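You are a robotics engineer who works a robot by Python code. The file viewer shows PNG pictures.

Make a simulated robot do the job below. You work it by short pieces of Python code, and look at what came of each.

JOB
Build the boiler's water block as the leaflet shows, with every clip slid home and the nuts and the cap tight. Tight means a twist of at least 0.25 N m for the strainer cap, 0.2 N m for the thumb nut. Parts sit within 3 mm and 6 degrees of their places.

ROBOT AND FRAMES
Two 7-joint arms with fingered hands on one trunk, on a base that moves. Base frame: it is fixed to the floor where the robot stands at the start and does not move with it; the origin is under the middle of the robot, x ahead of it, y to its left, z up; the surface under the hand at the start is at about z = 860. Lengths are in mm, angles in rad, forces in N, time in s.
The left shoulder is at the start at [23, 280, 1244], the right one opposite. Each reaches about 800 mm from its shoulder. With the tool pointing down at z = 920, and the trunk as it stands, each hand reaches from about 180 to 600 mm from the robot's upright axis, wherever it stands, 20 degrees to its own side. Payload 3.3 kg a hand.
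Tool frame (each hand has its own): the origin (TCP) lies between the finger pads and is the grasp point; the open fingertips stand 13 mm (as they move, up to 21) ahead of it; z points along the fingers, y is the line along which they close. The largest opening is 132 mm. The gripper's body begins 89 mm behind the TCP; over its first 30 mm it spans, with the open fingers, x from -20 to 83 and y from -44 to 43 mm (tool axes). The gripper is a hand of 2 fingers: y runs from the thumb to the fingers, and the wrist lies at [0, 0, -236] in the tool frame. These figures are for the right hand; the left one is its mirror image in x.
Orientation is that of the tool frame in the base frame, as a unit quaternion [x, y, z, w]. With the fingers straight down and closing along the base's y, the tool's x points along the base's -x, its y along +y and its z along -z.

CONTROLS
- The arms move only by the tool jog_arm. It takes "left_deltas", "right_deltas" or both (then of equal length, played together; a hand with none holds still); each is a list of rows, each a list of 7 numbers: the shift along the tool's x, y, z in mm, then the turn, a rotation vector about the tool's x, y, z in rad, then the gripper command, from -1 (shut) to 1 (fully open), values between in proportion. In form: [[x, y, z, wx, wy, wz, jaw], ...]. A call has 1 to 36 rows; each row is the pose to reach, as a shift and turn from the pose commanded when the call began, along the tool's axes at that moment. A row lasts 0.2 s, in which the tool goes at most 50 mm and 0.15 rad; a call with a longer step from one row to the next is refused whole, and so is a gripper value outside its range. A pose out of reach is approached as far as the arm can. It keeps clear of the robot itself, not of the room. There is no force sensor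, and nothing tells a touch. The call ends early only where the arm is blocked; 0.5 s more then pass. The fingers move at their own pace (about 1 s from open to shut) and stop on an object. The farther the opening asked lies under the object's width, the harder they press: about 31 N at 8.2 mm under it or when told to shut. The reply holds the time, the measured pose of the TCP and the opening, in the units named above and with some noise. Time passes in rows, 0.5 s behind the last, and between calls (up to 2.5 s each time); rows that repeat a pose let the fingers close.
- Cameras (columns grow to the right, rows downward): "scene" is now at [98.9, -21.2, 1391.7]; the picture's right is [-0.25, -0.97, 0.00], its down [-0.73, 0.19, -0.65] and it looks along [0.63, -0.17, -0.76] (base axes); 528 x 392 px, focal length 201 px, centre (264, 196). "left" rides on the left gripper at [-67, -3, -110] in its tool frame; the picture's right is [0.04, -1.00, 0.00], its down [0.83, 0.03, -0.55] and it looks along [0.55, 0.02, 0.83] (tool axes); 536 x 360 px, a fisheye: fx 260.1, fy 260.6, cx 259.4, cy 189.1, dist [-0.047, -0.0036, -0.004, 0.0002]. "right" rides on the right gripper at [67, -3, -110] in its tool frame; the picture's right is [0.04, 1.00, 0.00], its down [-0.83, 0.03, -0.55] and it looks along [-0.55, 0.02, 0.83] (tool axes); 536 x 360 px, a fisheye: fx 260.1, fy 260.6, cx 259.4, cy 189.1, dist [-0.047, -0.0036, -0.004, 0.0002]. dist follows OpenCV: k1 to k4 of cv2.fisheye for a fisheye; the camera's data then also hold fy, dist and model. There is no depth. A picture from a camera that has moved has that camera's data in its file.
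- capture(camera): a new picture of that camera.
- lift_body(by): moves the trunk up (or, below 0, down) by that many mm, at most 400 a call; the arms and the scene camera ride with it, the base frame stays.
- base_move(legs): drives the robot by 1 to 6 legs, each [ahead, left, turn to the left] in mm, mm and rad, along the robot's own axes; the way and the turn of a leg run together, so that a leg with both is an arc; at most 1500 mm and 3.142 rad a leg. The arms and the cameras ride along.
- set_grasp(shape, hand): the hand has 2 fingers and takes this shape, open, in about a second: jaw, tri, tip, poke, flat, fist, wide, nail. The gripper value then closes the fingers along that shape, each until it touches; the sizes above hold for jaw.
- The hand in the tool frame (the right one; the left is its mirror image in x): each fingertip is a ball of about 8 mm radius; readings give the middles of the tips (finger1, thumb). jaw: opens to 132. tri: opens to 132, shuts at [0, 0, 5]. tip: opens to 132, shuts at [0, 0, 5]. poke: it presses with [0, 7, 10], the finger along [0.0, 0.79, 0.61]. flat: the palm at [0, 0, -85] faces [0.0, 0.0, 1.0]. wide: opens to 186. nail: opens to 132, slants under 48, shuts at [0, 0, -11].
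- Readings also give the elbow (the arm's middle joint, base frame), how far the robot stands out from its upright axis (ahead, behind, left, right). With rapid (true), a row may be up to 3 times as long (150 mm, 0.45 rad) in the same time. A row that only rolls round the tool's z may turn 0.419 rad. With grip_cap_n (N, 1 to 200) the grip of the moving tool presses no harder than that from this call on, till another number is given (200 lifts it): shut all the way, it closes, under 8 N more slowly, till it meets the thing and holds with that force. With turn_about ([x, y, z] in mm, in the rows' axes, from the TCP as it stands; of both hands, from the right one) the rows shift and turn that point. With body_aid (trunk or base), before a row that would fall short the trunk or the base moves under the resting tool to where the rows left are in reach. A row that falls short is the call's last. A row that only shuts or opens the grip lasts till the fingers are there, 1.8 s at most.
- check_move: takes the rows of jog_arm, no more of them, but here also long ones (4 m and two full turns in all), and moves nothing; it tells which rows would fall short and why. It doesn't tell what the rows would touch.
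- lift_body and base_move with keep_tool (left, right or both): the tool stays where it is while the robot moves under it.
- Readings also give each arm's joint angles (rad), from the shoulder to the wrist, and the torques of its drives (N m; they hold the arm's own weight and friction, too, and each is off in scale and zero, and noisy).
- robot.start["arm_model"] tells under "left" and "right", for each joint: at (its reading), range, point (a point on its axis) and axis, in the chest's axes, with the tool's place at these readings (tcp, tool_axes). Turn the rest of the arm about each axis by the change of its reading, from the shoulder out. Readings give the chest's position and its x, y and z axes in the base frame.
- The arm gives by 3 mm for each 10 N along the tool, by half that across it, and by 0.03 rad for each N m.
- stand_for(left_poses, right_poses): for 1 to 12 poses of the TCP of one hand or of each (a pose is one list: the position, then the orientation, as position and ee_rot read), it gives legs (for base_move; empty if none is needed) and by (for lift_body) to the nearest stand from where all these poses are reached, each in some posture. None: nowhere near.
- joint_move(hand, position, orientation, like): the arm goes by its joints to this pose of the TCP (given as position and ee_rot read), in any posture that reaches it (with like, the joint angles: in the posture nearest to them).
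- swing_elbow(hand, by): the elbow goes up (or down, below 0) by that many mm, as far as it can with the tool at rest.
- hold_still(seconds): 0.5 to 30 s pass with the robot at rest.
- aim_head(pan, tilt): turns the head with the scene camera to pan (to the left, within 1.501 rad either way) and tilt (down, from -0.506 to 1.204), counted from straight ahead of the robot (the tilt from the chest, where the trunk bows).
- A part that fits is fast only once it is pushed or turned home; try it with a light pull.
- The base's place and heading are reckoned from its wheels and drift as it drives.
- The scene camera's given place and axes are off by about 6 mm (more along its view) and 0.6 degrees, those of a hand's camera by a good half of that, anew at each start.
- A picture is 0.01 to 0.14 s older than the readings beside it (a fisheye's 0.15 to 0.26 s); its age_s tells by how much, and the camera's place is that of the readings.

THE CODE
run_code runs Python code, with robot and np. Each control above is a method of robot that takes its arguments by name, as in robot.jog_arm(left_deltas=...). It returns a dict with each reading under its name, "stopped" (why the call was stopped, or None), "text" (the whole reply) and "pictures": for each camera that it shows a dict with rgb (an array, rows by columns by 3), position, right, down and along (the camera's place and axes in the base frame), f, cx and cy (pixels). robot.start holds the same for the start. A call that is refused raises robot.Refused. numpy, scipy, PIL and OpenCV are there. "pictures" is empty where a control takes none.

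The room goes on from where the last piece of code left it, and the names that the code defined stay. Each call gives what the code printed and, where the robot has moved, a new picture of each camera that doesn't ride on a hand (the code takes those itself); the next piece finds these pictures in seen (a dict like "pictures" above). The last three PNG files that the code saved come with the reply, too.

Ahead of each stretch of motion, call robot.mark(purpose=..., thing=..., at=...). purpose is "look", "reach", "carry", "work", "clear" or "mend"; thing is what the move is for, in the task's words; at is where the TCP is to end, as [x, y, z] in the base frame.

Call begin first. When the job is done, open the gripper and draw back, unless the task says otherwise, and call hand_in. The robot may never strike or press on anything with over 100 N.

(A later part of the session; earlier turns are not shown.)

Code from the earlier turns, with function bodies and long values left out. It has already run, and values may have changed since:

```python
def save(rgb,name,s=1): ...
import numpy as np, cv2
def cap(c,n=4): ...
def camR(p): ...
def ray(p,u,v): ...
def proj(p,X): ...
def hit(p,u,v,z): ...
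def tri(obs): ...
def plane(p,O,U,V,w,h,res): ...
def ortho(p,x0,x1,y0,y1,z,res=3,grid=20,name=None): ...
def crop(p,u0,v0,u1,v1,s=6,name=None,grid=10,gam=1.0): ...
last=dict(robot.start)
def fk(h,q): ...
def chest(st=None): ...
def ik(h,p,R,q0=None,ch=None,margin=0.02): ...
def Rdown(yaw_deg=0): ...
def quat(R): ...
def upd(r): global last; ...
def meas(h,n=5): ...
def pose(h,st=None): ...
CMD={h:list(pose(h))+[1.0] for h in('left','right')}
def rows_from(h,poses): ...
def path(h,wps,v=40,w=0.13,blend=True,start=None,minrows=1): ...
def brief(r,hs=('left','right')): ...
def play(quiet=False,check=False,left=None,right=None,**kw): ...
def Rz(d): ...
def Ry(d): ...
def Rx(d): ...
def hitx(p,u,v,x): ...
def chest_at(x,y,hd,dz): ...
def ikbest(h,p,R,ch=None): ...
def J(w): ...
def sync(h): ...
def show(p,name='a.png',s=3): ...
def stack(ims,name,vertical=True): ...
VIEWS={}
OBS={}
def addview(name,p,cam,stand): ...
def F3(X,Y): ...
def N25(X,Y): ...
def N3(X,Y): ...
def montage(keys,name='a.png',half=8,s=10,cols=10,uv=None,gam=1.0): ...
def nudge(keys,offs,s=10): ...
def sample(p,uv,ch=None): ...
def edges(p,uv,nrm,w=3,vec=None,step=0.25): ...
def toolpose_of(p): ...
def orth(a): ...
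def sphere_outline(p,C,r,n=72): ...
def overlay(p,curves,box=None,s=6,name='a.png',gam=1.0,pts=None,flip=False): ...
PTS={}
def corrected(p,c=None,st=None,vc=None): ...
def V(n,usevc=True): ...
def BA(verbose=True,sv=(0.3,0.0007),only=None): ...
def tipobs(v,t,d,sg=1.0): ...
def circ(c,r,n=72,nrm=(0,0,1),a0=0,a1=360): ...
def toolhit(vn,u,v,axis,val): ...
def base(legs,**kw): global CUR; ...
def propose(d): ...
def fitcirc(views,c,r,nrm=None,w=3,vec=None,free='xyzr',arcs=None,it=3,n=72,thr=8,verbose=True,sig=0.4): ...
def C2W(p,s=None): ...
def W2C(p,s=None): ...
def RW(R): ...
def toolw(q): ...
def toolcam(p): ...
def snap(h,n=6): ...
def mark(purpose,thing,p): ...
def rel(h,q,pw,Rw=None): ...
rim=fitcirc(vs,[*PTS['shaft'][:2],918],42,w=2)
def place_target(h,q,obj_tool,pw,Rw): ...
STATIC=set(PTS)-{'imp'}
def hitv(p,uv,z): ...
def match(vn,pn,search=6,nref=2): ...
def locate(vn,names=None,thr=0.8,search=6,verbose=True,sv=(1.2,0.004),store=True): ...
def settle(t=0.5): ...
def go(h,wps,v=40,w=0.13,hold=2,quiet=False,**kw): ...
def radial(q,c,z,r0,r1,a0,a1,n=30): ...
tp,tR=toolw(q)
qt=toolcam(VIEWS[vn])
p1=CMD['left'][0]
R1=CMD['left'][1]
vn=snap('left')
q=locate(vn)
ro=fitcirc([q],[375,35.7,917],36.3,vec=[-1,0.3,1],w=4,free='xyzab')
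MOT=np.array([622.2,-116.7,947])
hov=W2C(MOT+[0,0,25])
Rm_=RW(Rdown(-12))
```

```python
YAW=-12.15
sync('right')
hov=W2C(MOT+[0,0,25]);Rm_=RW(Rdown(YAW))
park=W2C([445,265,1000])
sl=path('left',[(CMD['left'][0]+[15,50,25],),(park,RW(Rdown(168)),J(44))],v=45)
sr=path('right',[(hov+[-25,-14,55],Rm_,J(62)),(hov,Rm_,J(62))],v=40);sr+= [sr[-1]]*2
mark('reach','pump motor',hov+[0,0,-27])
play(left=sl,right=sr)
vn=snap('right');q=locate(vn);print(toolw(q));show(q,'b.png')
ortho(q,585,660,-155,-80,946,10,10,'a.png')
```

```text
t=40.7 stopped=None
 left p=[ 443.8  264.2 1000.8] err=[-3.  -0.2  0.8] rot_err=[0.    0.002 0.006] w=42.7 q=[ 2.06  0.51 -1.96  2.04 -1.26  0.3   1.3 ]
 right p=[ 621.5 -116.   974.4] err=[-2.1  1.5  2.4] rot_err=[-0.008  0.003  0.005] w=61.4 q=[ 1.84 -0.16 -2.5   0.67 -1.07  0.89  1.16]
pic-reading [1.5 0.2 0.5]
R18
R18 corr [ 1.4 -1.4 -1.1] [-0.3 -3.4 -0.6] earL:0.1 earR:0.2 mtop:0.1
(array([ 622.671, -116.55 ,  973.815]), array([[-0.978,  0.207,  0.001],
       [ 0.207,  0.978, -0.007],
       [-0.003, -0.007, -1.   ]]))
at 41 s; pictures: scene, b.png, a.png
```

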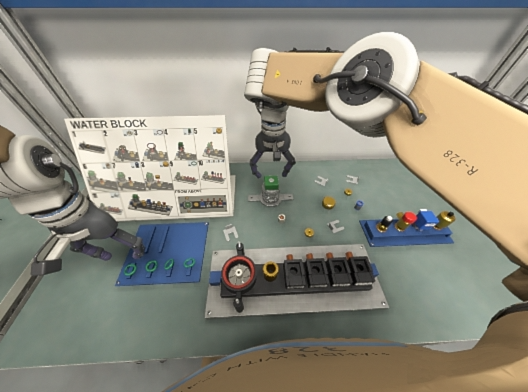

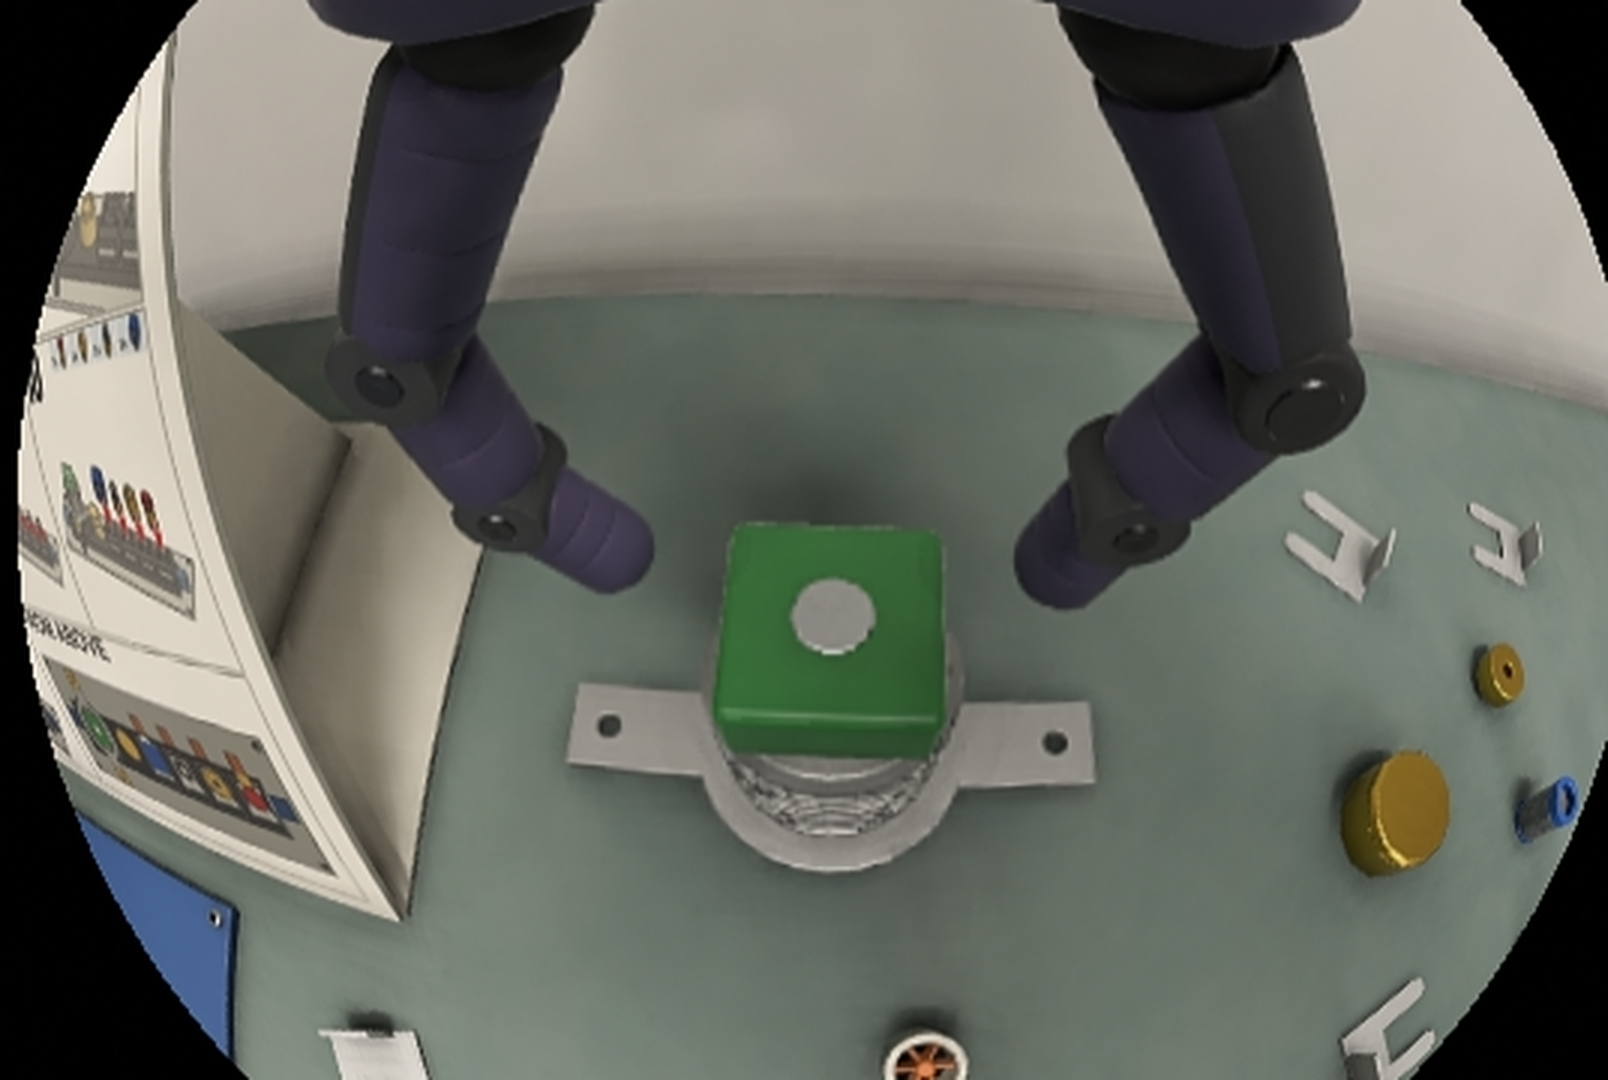

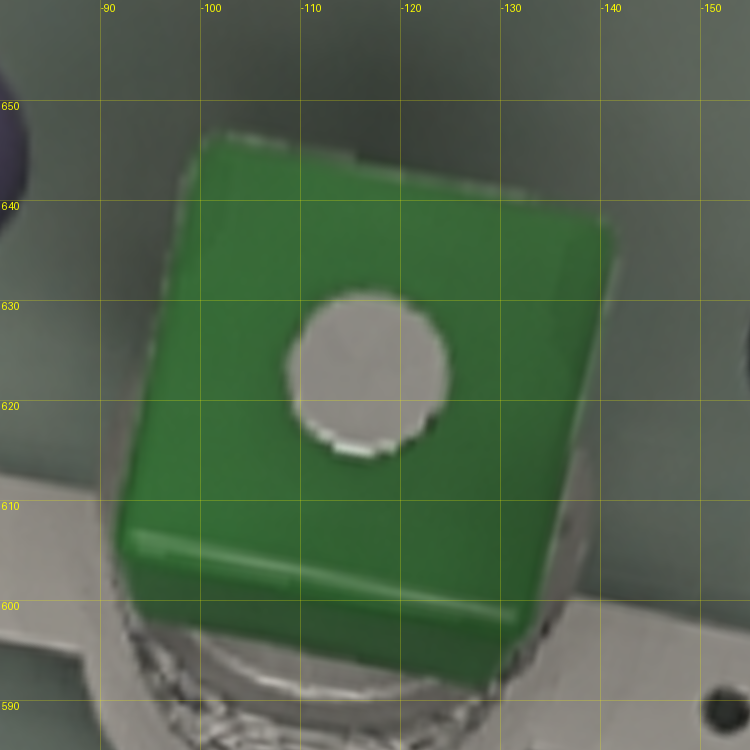

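```python
p1,R1=rel('right',q,[621.8,-116.8,944.0],Rdown(YAW))
go('right',[(p1,R1)],v=15)
vn=snap('right');q=locate(vn);tp,tR=toolw(q);print(tp,tR)
qt=toolcam(VIEWS[vn])
b=fitcirc([qt],tR.T@(np.array([622.2,-116.7,947])-tp),8.1,free='xyz',w=4,vec=[-1,0,-1])
show(q,'b.png')
```

```text
t=42.3 stopped=None
 right p=[ 622.6 -117.8  942.7] err=[-0.1 -0.1  0.5] rot_err=[-0.009  0.001  0.   ] w=61.4 q=[ 1.77 -0.15 -2.48  0.65 -1.04  0.84  1.17]
pic-reading [-0.4 -0.4  0.6]
R19
R19 corr [ 0.1 -0.1 -0.2] [-0.  -2.1  0.1] earL:0.1 earR:0.1 mtop:0.1
[ 621.319 -117.332  942.907] [[-0.977  0.214 -0.002]
 [ 0.214  0.977 -0.001]
 [ 0.002 -0.001 -1.   ]]
circle [-2.89  0.96 -0.65  8.1 ] [0. 0.] n [72] med 0.2
at 42 s; pictures: scene, b.png
```

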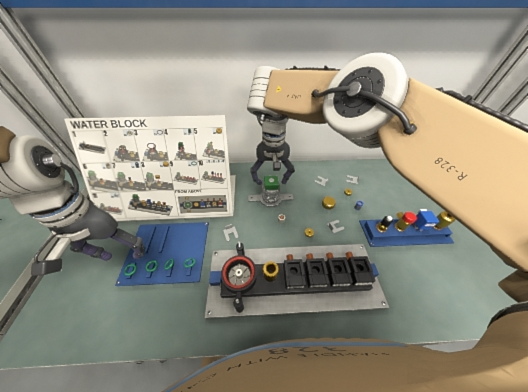

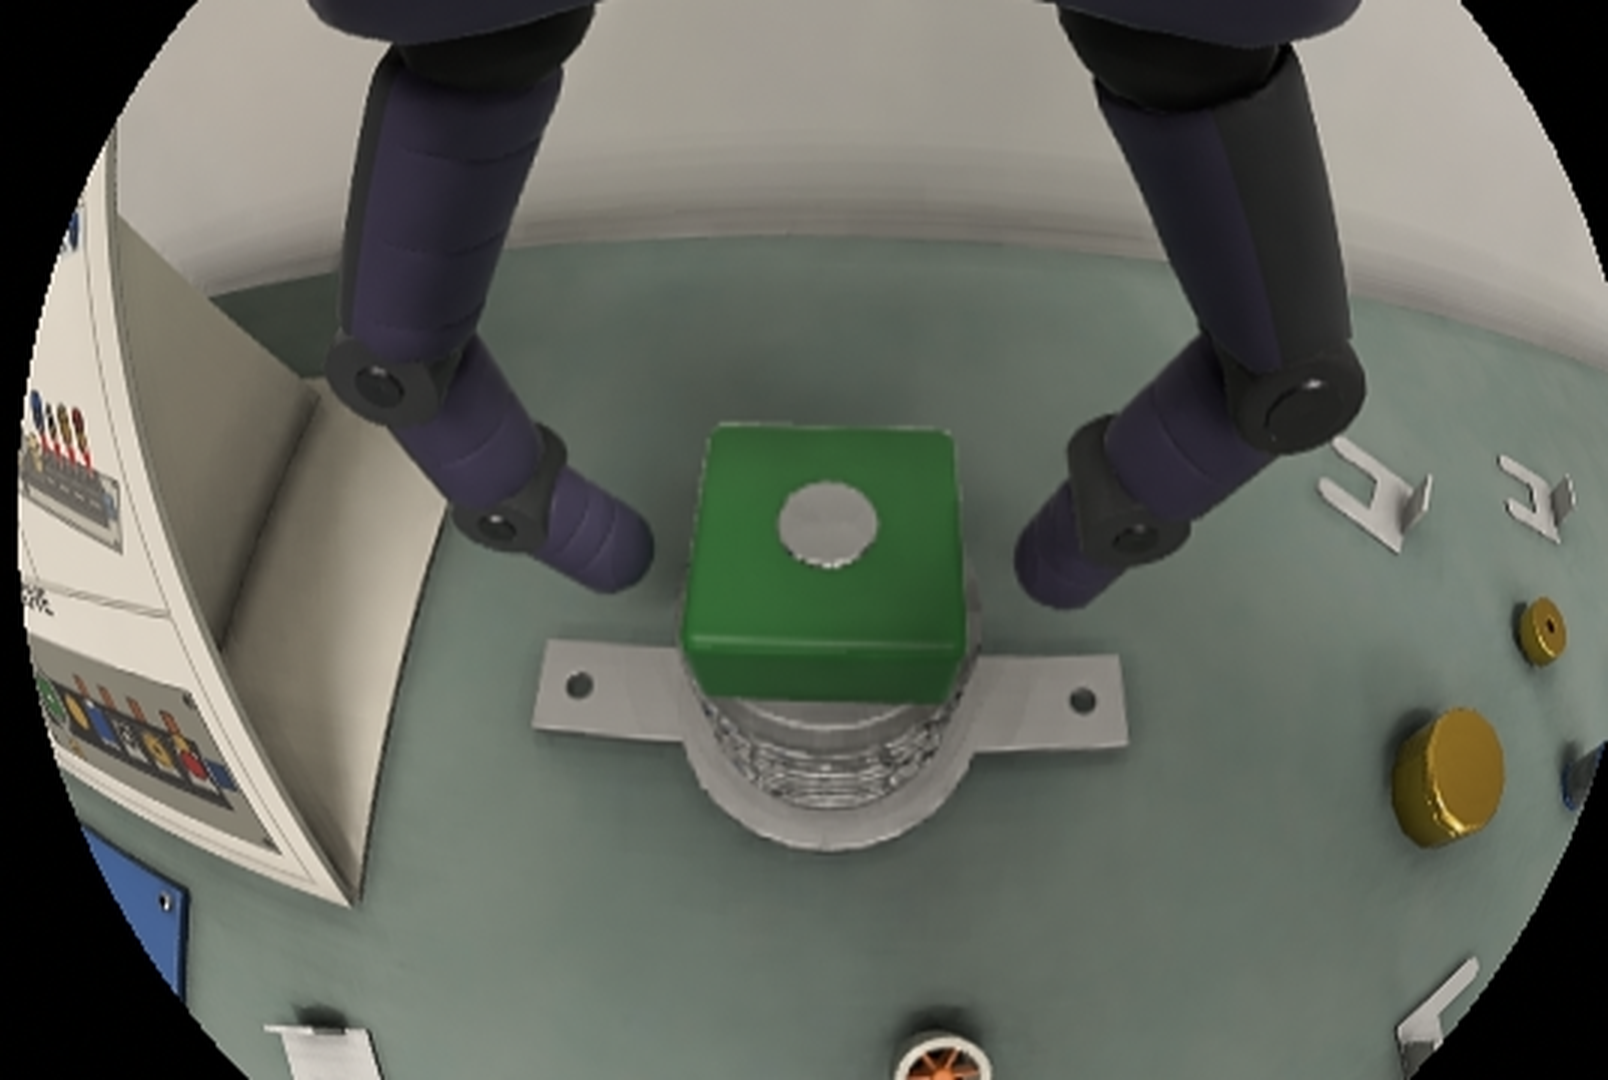

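```python
R1=CMD['right'][1];p1=CMD['right'][0]+R1@[-0.6,0.7,0]+[0,0,0.5]
play(right=[[p1,R1,J(50)],[p1,R1,-1]],grip_cap_n=25)
print(last['right_fingertips'])
assert 36<last['right_width']<45
STATIC-={'earL','earR','mtop'}
over=W2C([375.1,35.9,1028]);Rr=RW(Rdown(YAW+90))
mark('carry','pump motor',W2C([375.1,35.9,1002]))
go('right',[(p1+[-3,0,25],),(p1+[-50,28,92],RW(Rdown(YAW+15))),(over+[25,-15,14],RW(Rdown(YAW+85))),(over,Rr)],v=30,w=0.12,hold=3)
vn=snap('right');q=locate(vn);print(toolw(q));show(q,'b.png')
vl=snap('left');ql=locate(vl);show(ql,'c.png')
```

```text
t=43.8 stopped=None
 right p=[ 622.9 -117.   943.8] err=[-0.6  0.2  1.1] rot_err=[-0.009  0.001  0.   ] w=40.2 q=[ 1.77 -0.15 -2.49  0.65 -1.04  0.84  1.17]
[[-0.4, 27.9, 4.7], [0.1, -27.3, 4.5]]
t=48.7 stopped=None
 right p=[ 376.4   36.2 1030.3] err=[-0.3  0.8  2.3] rot_err=[-0.004  0.002  0.   ] w=40.1 q=[ 2.22 -0.15 -1.85  1.83 -1.04  0.5   0.67]
pic-reading [-0.5 -0.6  0.7]
R20
R20 corr [-0.  0. -0.] [-1.4  0.1  1.5] g1:0.2 g2:0.4 trayNL:0.7
(array([ 374.431,   36.369, 1030.539]), array([[-0.208, -0.978, -0.002],
       [-0.978,  0.208, -0.007],
       [ 0.007,  0.   , -1.   ]]))
pic-reading [0.3 2.6 0. ]
L21
L21 corr [ 0.4  0.4 -0.3] [ 1.6 -0.5  0.5] g1:0.2 nut1:0.2 scrFL:0.4 trayFR:0.1
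at 49 s; pictures: scene, b.png, c.png
```

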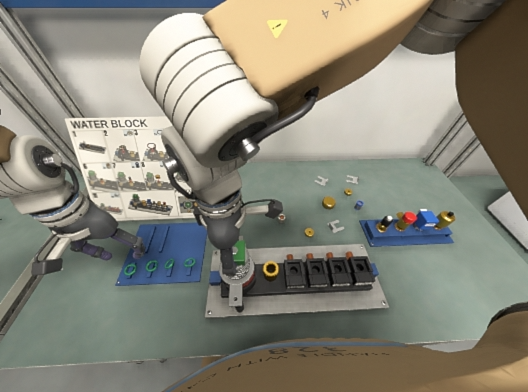

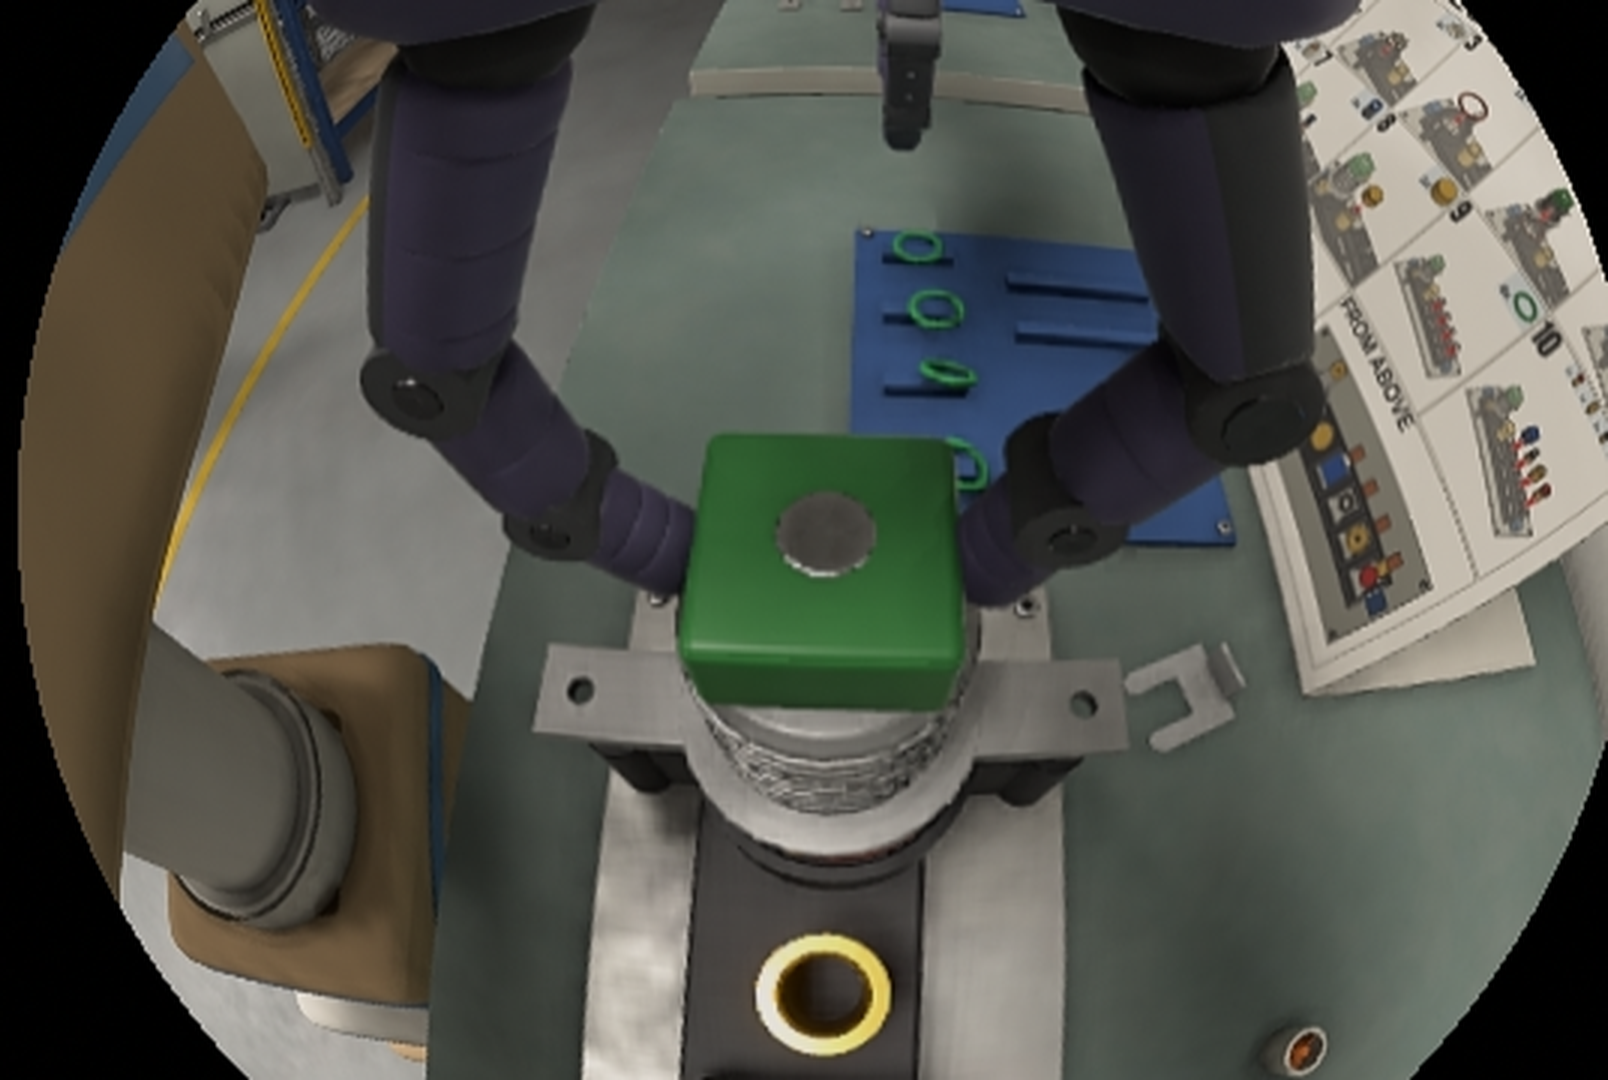

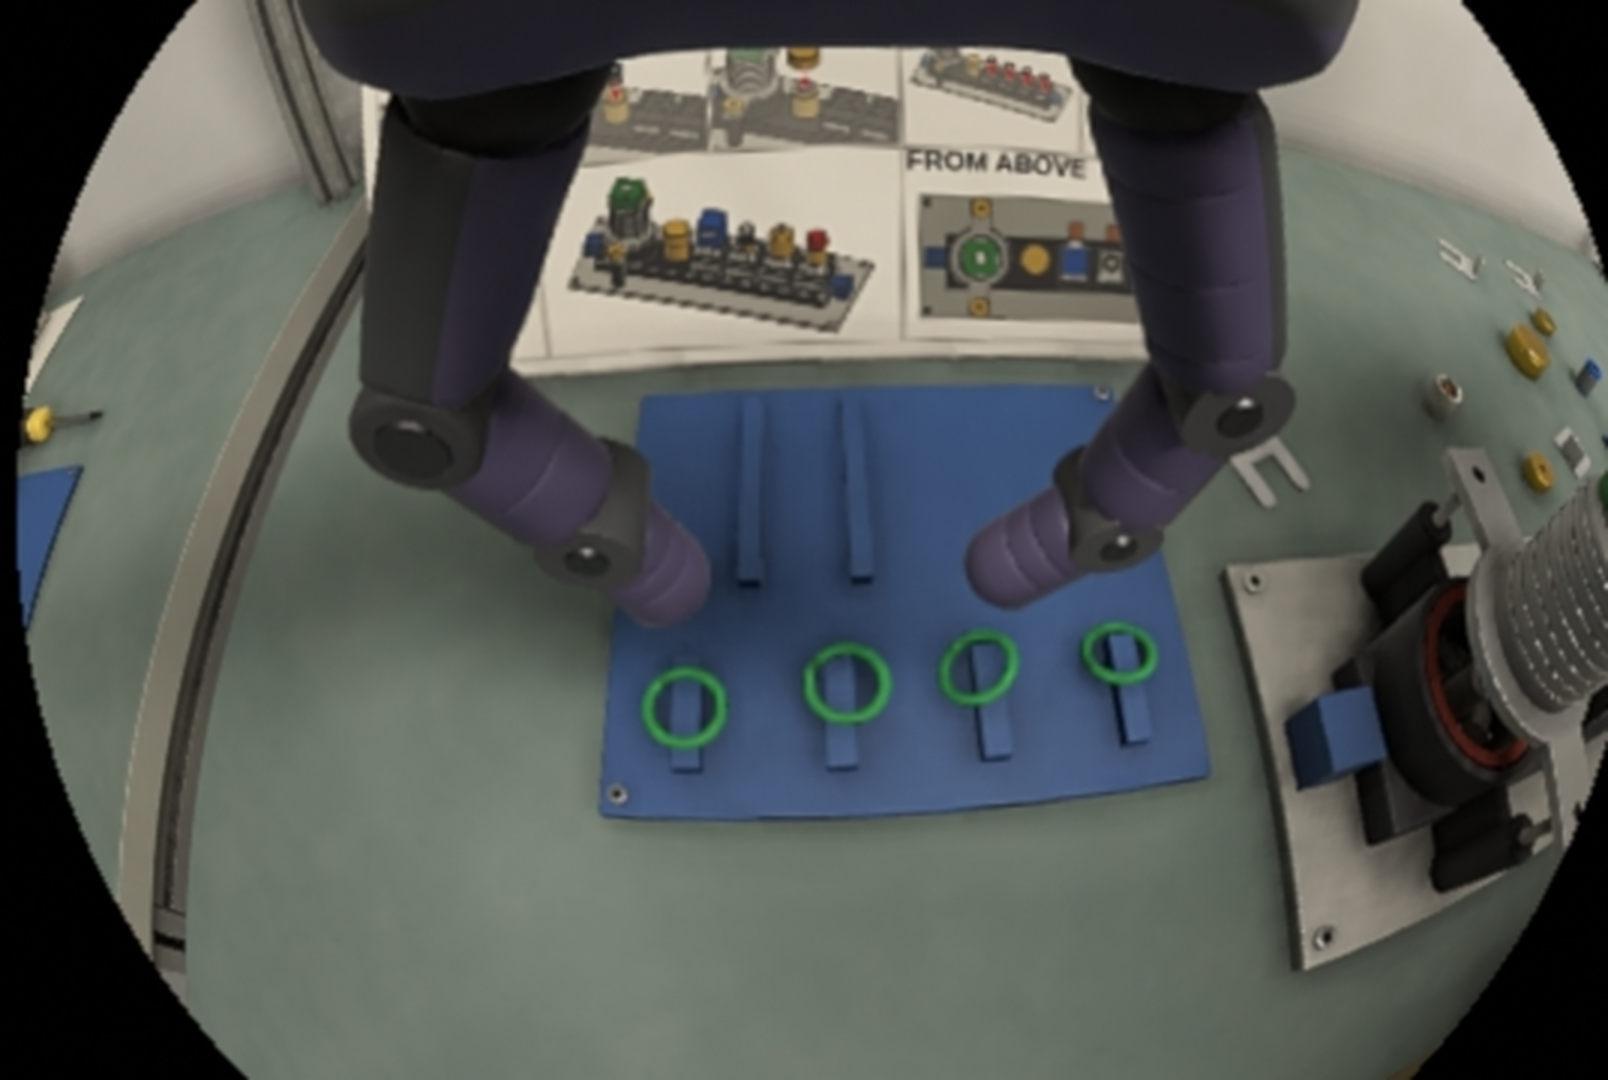

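```python
for k,xy in dict(scrFL=(1026,606),scrNL=(656,598),trayFR=(1224,526),trayNL=(866,232)).items(): OBS[('R20',k)]=F3(*xy)
for k,xy in dict(scrNL=(1323,937),trayNL=(617,794)).items(): OBS[('L21',k)]=F3(*xy)
for v_,xy in(('R18',(215,917)),('R19',(164,902))): OBS[(v_,'trayFR')]=F3(*xy)
q=V('R20');br=fitcirc([q],PTS['brass'],15.5,free='xyr',vec=[-1,-1,0],w=4);OBS[('R20','brass')]=tuple(proj(q,br[:3]))
for vn_ in('L6','L9','L2','L0','R0'):
    q_=V(vn_);b_=fitcirc([q_],PTS['brass'],10.6,free='xyr',vec=[1,1,0],w=3)
OBS[('R20','eN')]=F3(580,689);OBS[('R20','eF')]=F3(1083,704);OBS[('L21','eF')]=F3(1478,473)
ks=[('R20',k) for k in 'scrFL scrNL trayFR trayNL eN eF'.split()]+[('L21',k) for k in 'scrNL trayNL eF'.split()]+[('R18','trayFR'),('R19','trayFR')]
montage(ks,cols=6,half=9,s=14)
S=snap('scene');qs=locate(S);print(V(S)['position'])
stack([crop(qs,210,235,280,320,11,gam=0.7),crop(V('L21'),0,60,80,220,6,gam=0.6).rotate(180)],'b.png',False)
```

```text
circle [358.91 -38.58 929.1   17.35] [0. 0.] n [72] med 0.1
circle [358.83 -37.39 929.1   11.01] [0. 0.] n [65] med 0.23
circle [359.07 -37.54 929.1   11.01] [0. 0.] n [65] med 0.19
circle [359.29 -37.25 929.1   10.97] [0. 0.] n [70] med 0.15
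circle [358.79 -38.22 929.1   11.54] [0. 0.] n [72] med 0.14
circle [359.75 -37.18 929.1   11.54] [0. 0.] n [72] med 0.17
S22
S22 corr [ 0.6  0.2 -0.7] [-0.9 -1.   0.5] brass:0.2 g1:0.4 g2:0.1 nut1:0.1 scrFR:0.1 scrNR:0.1 trayNL:0.3
[ 192.897   28.422 1393.646]
at 49 s; pictures: a.png, b.png
```

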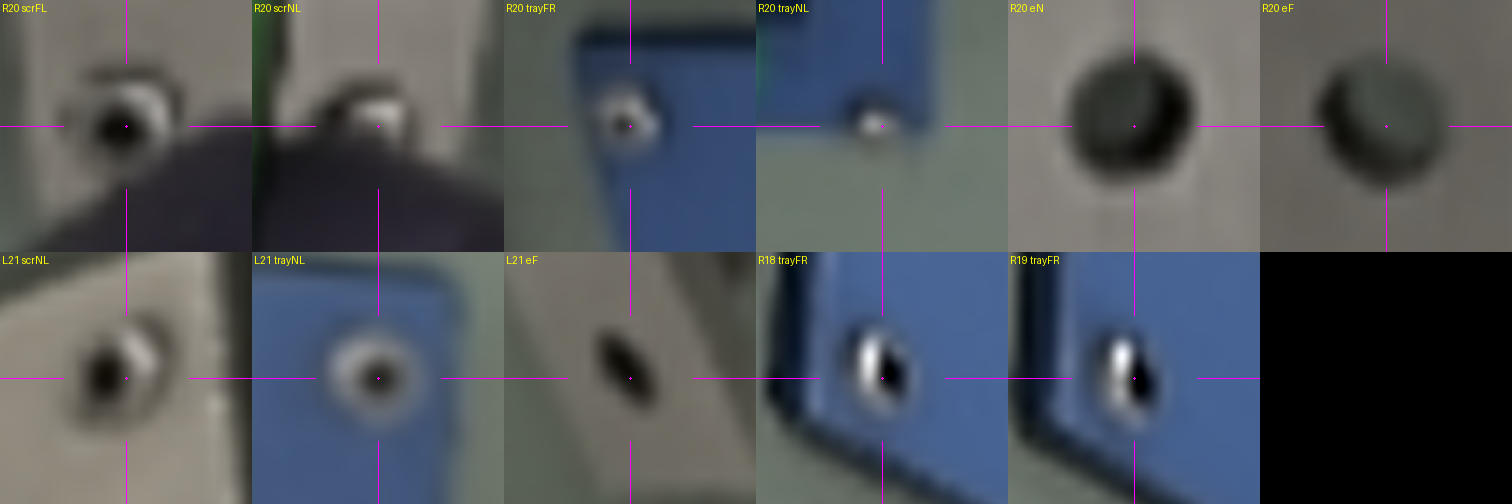

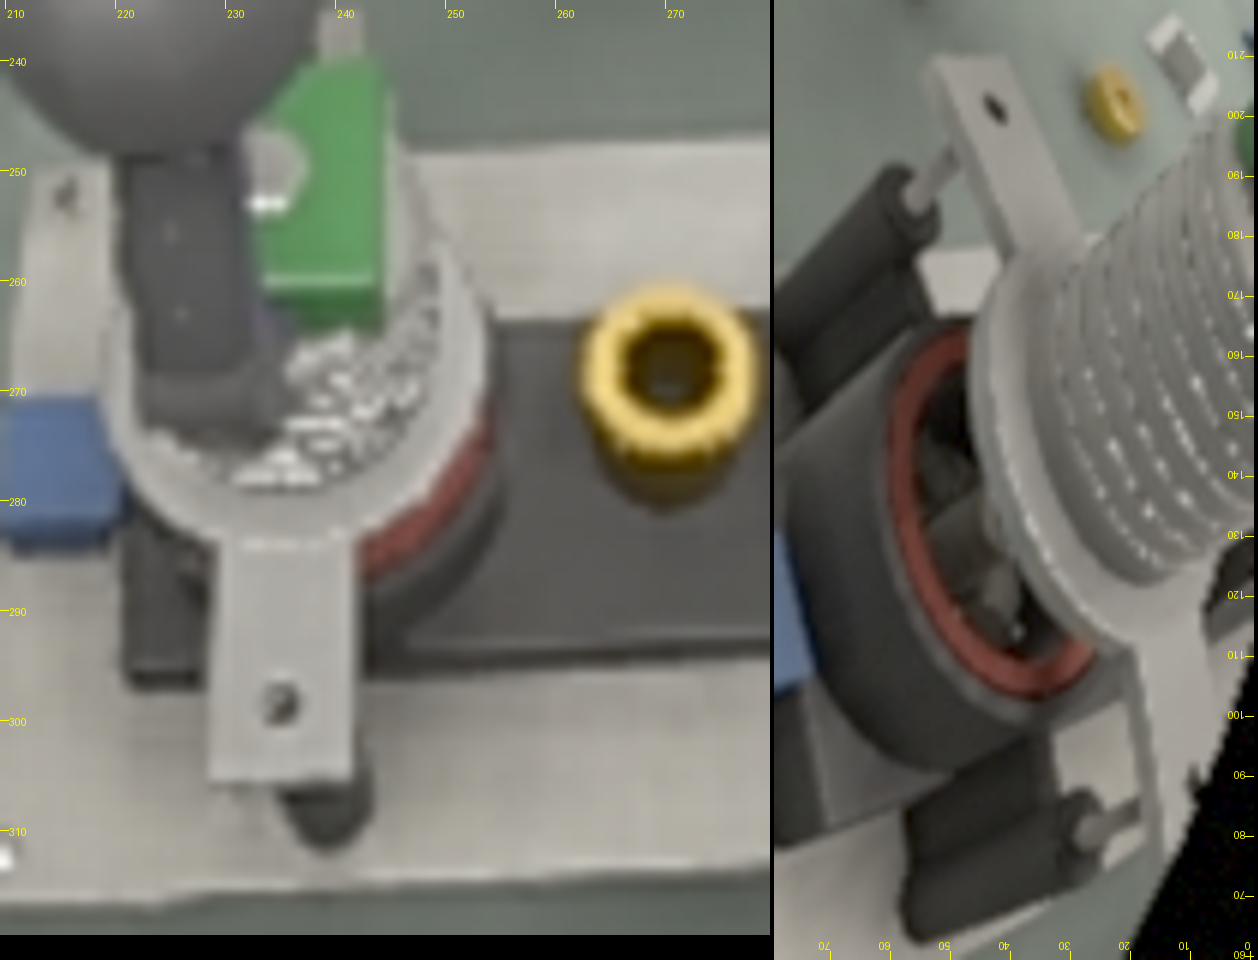

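```python
nudge(ks,[(-4,2),None,(-5,-3),(-5,-3),(-3,-7),(-2,-4),(-17,-1),(-1,-2),(-3,-8),(3,-6),(1,-3)],s=14)
OBS[(S,'eN')]=(235.0,298.4)
for vn_ in('L6','L9','L2','L11','R20'):
    q_=V(vn_);b_=fitcirc([q_],PTS['brass'],11,free='xyr',vec=[1,1,0],w=3,verbose=False);OBS[(vn_,'brass')]=tuple(proj(q_,b_[:3]))
for k in [k for k in OBS if k[1]=='studF' and k[0] in('L10','L4','L11','L17')]: OBS.pop(k)
BA(sv=(0.9,0.0025))
q=V('R20');tp,tR=toolw(q)
for e,s_ in(('eF','studF'),('eN','studN')): print(e,PTS[e],PTS[e]-PTS[s_],tR.T@(PTS[e]-tp))
print(tp,tR)
```

```text
left [ 1.08  1.9  -1.23] [-1.   0.3  3.8] +- [0.38 0.37 0.57] [1.8 1.6 1.6]
right [ 0.17 -0.25  2.6 ] [0.1 6.1 3.7] +- [0.6  0.49 0.67] [2.2 2.4 1.9]
scene [ 1.39 -1.88  0.44] [-1.7  9.2  1.3] +- [1.69 1.9  1.19] [3.4 3.  2.3]
stand 1 [-1.049  0.707  0.   ] [0.675 0.887 0.002]
brass   [359.4 -37.3 929.1] [0.7 0.8 0.8] L0:0.2 R0:0.2 S0:0.4 S3:0.3 L6:0.2 L9:0.1 L11:0.2 R20:0.1 S22:0.3 L2:0.1
eF      [438.8  23.  951.1] [0.8 0.8 0.9] R20:0.1 L21:0.1
eN      [309.6  50.  951.4] [0.8 1.  1.7] R20:0.2 S22:1.1
earL    [635.1 -51.7 864.8] [0.9 0.9 0.9] L2:0.2 R0:0.2 L1:0.1 S0:0.1 R3:0.1 S3:0.2 L6:0.1 L9:0.1 L10:0.1 L11:0.0 L14:0.1 L15:0.1 L16:0.1 L17:0.1 R18:0.1 R19:0.2
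earR    [ 607.2 -181.   864.4] [1. 1. 1.] R0:0.2 L1:0.2 S0:0.2 L3:0.2 R3:0.3 S3:0.3 L12:0.2 L14:0.2 L15:0.4 L16:0.3 L17:0.2 R18:0.1 R19:0.3
g1      [469.3 306.7 874.9] [1. 1. 1.] L2:0.2 L0:0.1 S0:0.2 S3:0.1 L6:0.0 L9:0.2 L10:0.1 L11:0.1 R20:0.1 L21:0.1 S22:0.3
g2      [465.4 254.4 874.8] [0.9 1.  1. ] L2:0.3 L0:0.2 R0:0.5 S0:0.2 S3:0.1 L6:0.1 L9:0.2 L10:0.2 L11:0.0 L14:0.2 L15:0.1 L16:0.1 L17:0.1 R20:0.1 S22:0.2
imp     [516.9 157.5 889. ] [0.9 0.8 1.1] L2:0.1 L0:0.4 R0:0.1 L3:0.2 R3:0.1
mtop    [ 622.3 -116.   947.4] [0.9 0.9 0.9] R0:0.3 L1:0.2 S0:0.1 L3:0.3 R3:0.1 S3:0.1 R18:0.1 R19:0.1
nut1    [ 454.4 -186.9  872.9] [0.9 0.9 0.9] L2:0.2 L0:0.4 R0:0.1 S0:0.3 L3:0.3 R3:0.2 S3:0.1 L6:0.1 L9:0.2 L10:0.4 L11:0.2 L21:0.3 S22:0.1
scrFL   [460.2  89.1 871.1] [0.7 0.7 0.8] L2:0.3 L0:0.4 R0:0.5 S0:0.2 L3:0.2 R3:0.2 S3:0.5 L4:0.2 L12:0.1 L21:0.0 R20:0.1
scrFR   [ 373.9 -312.   870. ] [1.  1.1 1.1] L2:0.3 L0:0.3 R0:0.2 S0:0.2 R3:0.4 S3:0.2 L6:0.0 L9:0.2 L10:0.8 L11:0.1 L14:0.0 L15:0.1 L16:0.1 L17:0.1 S22:0.1
scrNL   [319.5 119.6 871.2] [0.7 0.8 0.9] L2:0.3 L0:0.8 R0:0.3 S0:0.5 R3:0.2 S3:0.6 L6:0.1 L9:0.1 L10:0.1 L11:0.1 L14:0.0 L15:0.2 L16:0.2 L17:0.2 L21:0.4
scrNR   [ 232.3 -281.3  869.2] [1.1 1.6 2.1] L0:0.2 S0:0.1 S3:0.1 S22:0.1
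shaft   [375.2  36.3 908.1] [0.7 0.7 0.8] L2:0.1 L0:0.2 R0:0.2 S0:0.5 L3:0.1 R3:0.2 S3:0.1
studF   [439.8  22.2 938.6] [0.7 0.7 0.8] L0:0.2 L3:0.6 R3:0.2 L6:0.4
studN   [310.9  50.1 938.4] [0.7 0.7 1. ] L2:0.2 L0:0.4 L6:0.1 L9:0.2 L10:0.0 L11:0.2 L14:0.1 L15:0.2 L16:0.2 L17:0.2
trayFR  [567.5 108.6 867. ] [0.8 0.8 0.8] L2:0.3 R0:0.3 L3:0.4 R3:0.4 L4:0.1 L21:0.2 R20:0.2 R18:0.3 R19:0.1
trayNL  [446.8 335.  866.6] [1. 1. 1.] L2:0.4 L0:0.1 S0:0.3 L3:0.2 S3:0.2 L4:0.2 L6:0.1 L9:0.1 L11:0.2 R20:0.1 L21:0.2 S22:0.3
eF [438.774  23.043 951.1  ] [-1.067  0.839 12.505] [ -0.065 -65.512  79.215]
eN [309.553  49.992 951.415] [-1.383 -0.058 13.042] [ 0.662 66.488 79.168]
[ 374.966   37.18  1030.444] [[-0.21  -0.978 -0.003]
 [-0.978  0.21  -0.006]
 [ 0.007  0.002 -1.   ]]
at 49 s; pictures: none, as the robot has not moved
```

```python
p1=CMD['right'][0]+[1.2,-0.4,-7.5];R1=Rz(-0.4)@CMD['right'][1]
go('right',[(p1,R1)],v=5)
def earcheck():
    global q,ql
    vn=snap('right');q=locate(vn);vl=snap('left');ql=locate(vl);qt=toolcam(VIEWS[vn]);tp,tR=toolw(q);out=[]
    for t,s_ in(([-0.07,-65.5,79.2],'studF'),([0.66,66.5,79.2],'studN')):
        c=fitcirc([qt],t,3.7,free='xy',vec=[1,1,1],w=2,verbose=False);X=tp+tR@c[:3];print(s_,'tool',c[:3],'off',X-PTS[s_]);out.append(X)
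    a=crop(q,160,105,365,155,7,gam=0.7,grid=0).rotate(180)
    stack([a,crop(ql,0,60,80,220,6,gam=0.6,grid=0).rotate(90,expand=True)],'a.png');return out
earcheck()
```

```text
t=49.9 stopped=None
 right p=[ 376.9   36.1 1022.9] err=[-1.   1.1  2.4] rot_err=[-0.006  0.001  0.002] w=40.1 q=[ 2.21 -0.16 -1.87  1.83 -1.02  0.49  0.68]
pic-reading [ 0.5 -1.3 -0.2]
R23
R23 corr [ 0.7  0.1 -1. ] [ 0.6  2.2 -1.6] brass:0.1 g1:0.2 g2:0.2 trayFR:0.3 trayNL:0.3
pic-reading [0.3 2.5 0. ]
L24
L24 corr [-0.2  0.8 -0.7] [ 0.2 -0.9 -0.5] g1:0.0 nut1:0.2 scrFL:0.1 scrNL:0.5 trayFR:0.1 trayNL:0.3
studF tool [ -0.568 -65.394  79.2  ] off [0.56  0.093 3.996]
studN tool [ 0.145 66.644 79.2  ] off [0.464 0.407 4.388]
at 50 s; pictures: scene, a.png
```

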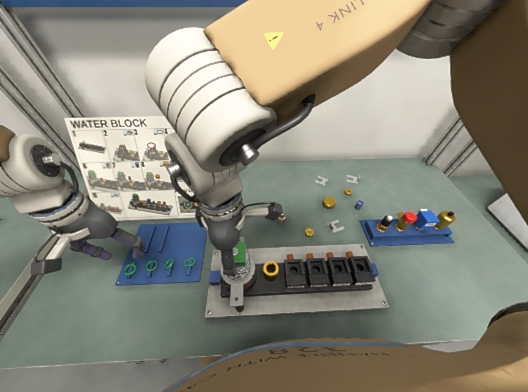

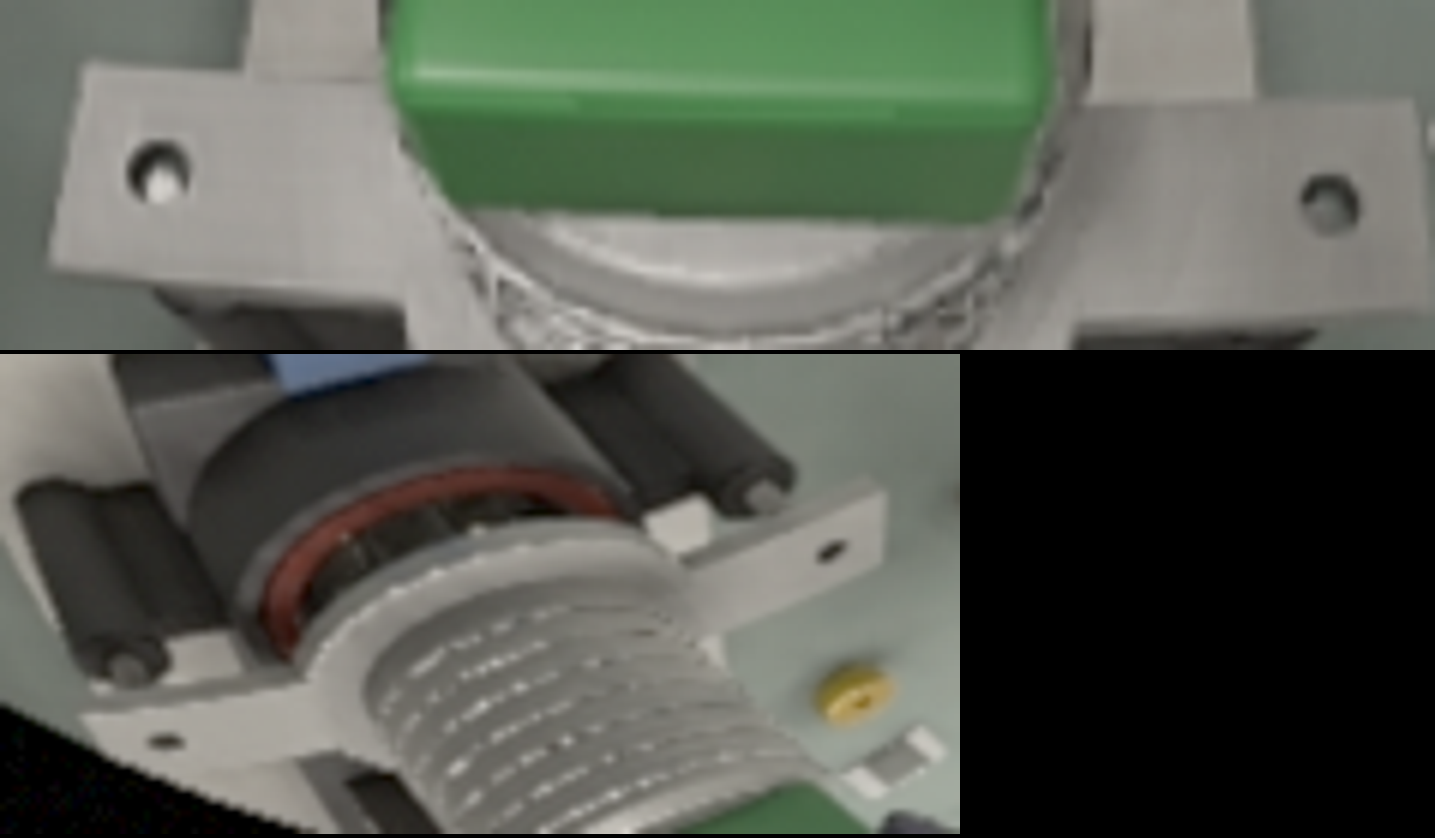

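```python
p0=CMD['right'][0]
go('right',[(p0+[-0.4,-0.2,-1],),(p0+[-0.4,-0.2,-20.5],)],v=4)
earcheck()
```

```text
t=52.0 stopped=None
 right p=[ 377.9   36.1 1003.6] err=[0.4 1.3 3.6] rot_err=[-0.006  0.001 -0.001] w=40.4 q=[ 2.16 -0.17 -1.9   1.84 -1.01  0.44  0.68]
pic-reading [-0.6 -0.8  0.9]
R25
R25 corr [ 0.5 -0.3 -0.5] [0.7 1.7 0.9] brass:0.1 g1:0.3 g2:0.1 trayFR:0.2 trayNL:0.8
pic-reading [0.3 2.5 0. ]
L26
L26 corr [-0.4  0.6 -0.7] [ 0.5 -2.  -0.4] g1:0.1 nut1:0.3 scrFL:0.0 scrNL:0.4 trayFR:0.2 trayNL:0.2
studF tool [  0.155 -65.028  79.2  ] off [  0.102  -0.639 -14.327]
studN tool [ 0.58  66.931 79.2  ] off [  0.137  -0.11  -13.832]
at 52 s; pictures: scene, a.png
```

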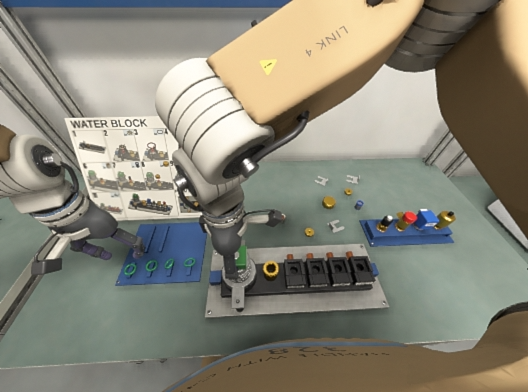

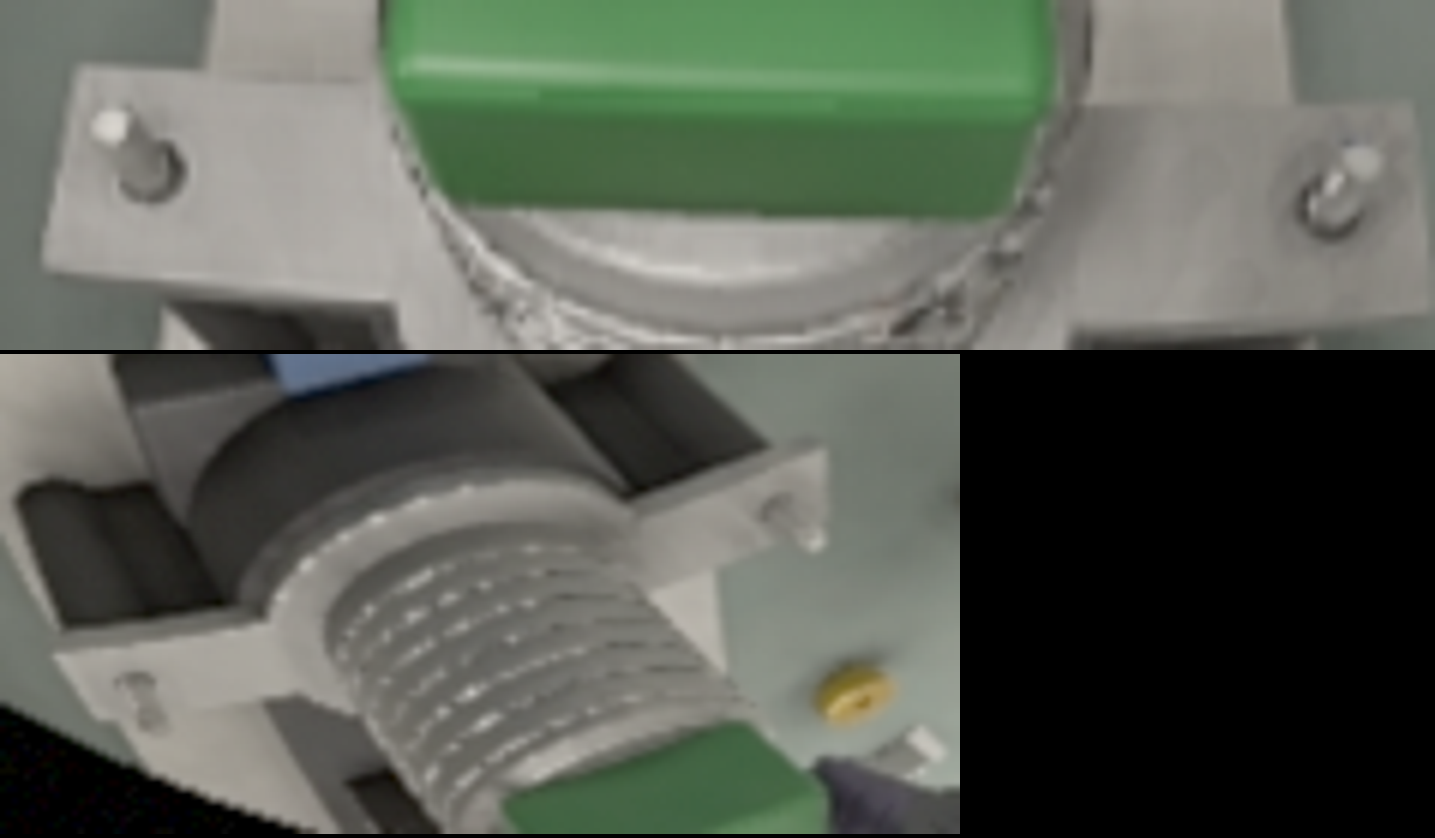

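```python
p0=CMD['right'][0];R_=CMD['right'][1]
mark('clear','pump motor',p0+[0,0,35])
play(right=[[p0,R_,J(56)]],quiet=True)
STATIC-={'shaft','nut1'}
N1=PTS['nut1'].copy()
hov=W2C(N1+[0,0,28]);Rn=RW(Rdown(YAW+42))
mark('reach','thumb nut',W2C(N1+[0,0,2]))
go('right',[(p0+[0,-3,32],),(p0+[25,-75,30],RW(Rdown(YAW+75))),(hov+[-10,25,55],Rn,J(42)),(hov,Rn,J(42))],v=40)
vn=snap('right');q=locate(vn);print(toolw(q));show(q,'b.png')
n=fitcirc([q],N1,12,free='xyr',vec=[-1,-.5,1],w=4,arcs=[[(-70,130)]]);nh=fitcirc([q],N1,2.5,free='xyr',vec=[1,1,0],w=3)
overlay(q,[proj(q,circ(x[:3],x[3],36)) for x in(n,nh)],s=12,name='a.png',flip=True)
```

```text
t=56.4 stopped=None
 right p=[ 454.9 -187.3  901.7] err=[-0.5  0.4  0.8] rot_err=[ 0.     0.    -0.005] w=42.4 q=[ 1.89  0.48 -2.19  1.93 -1.04  0.09  0.88]
pic-reading [-0.1 -0.5  0.4]
R27
too few {'trayNL': array([485.642, 291.229])}
(array([ 453.899, -186.705,  901.885]), array([[-0.869, -0.494, -0.   ],
       [-0.494,  0.869, -0.   ],
       [ 0.   , -0.   , -1.   ]]))
circle [ 456.12 -185.3   872.9    12.82] [0. 0.] n [40] med 0.14
circle [ 456.01 -185.48  872.9     3.34] [0. 0.] n [72] med 0.26
at 56 s; pictures: scene, b.png, a.png
```

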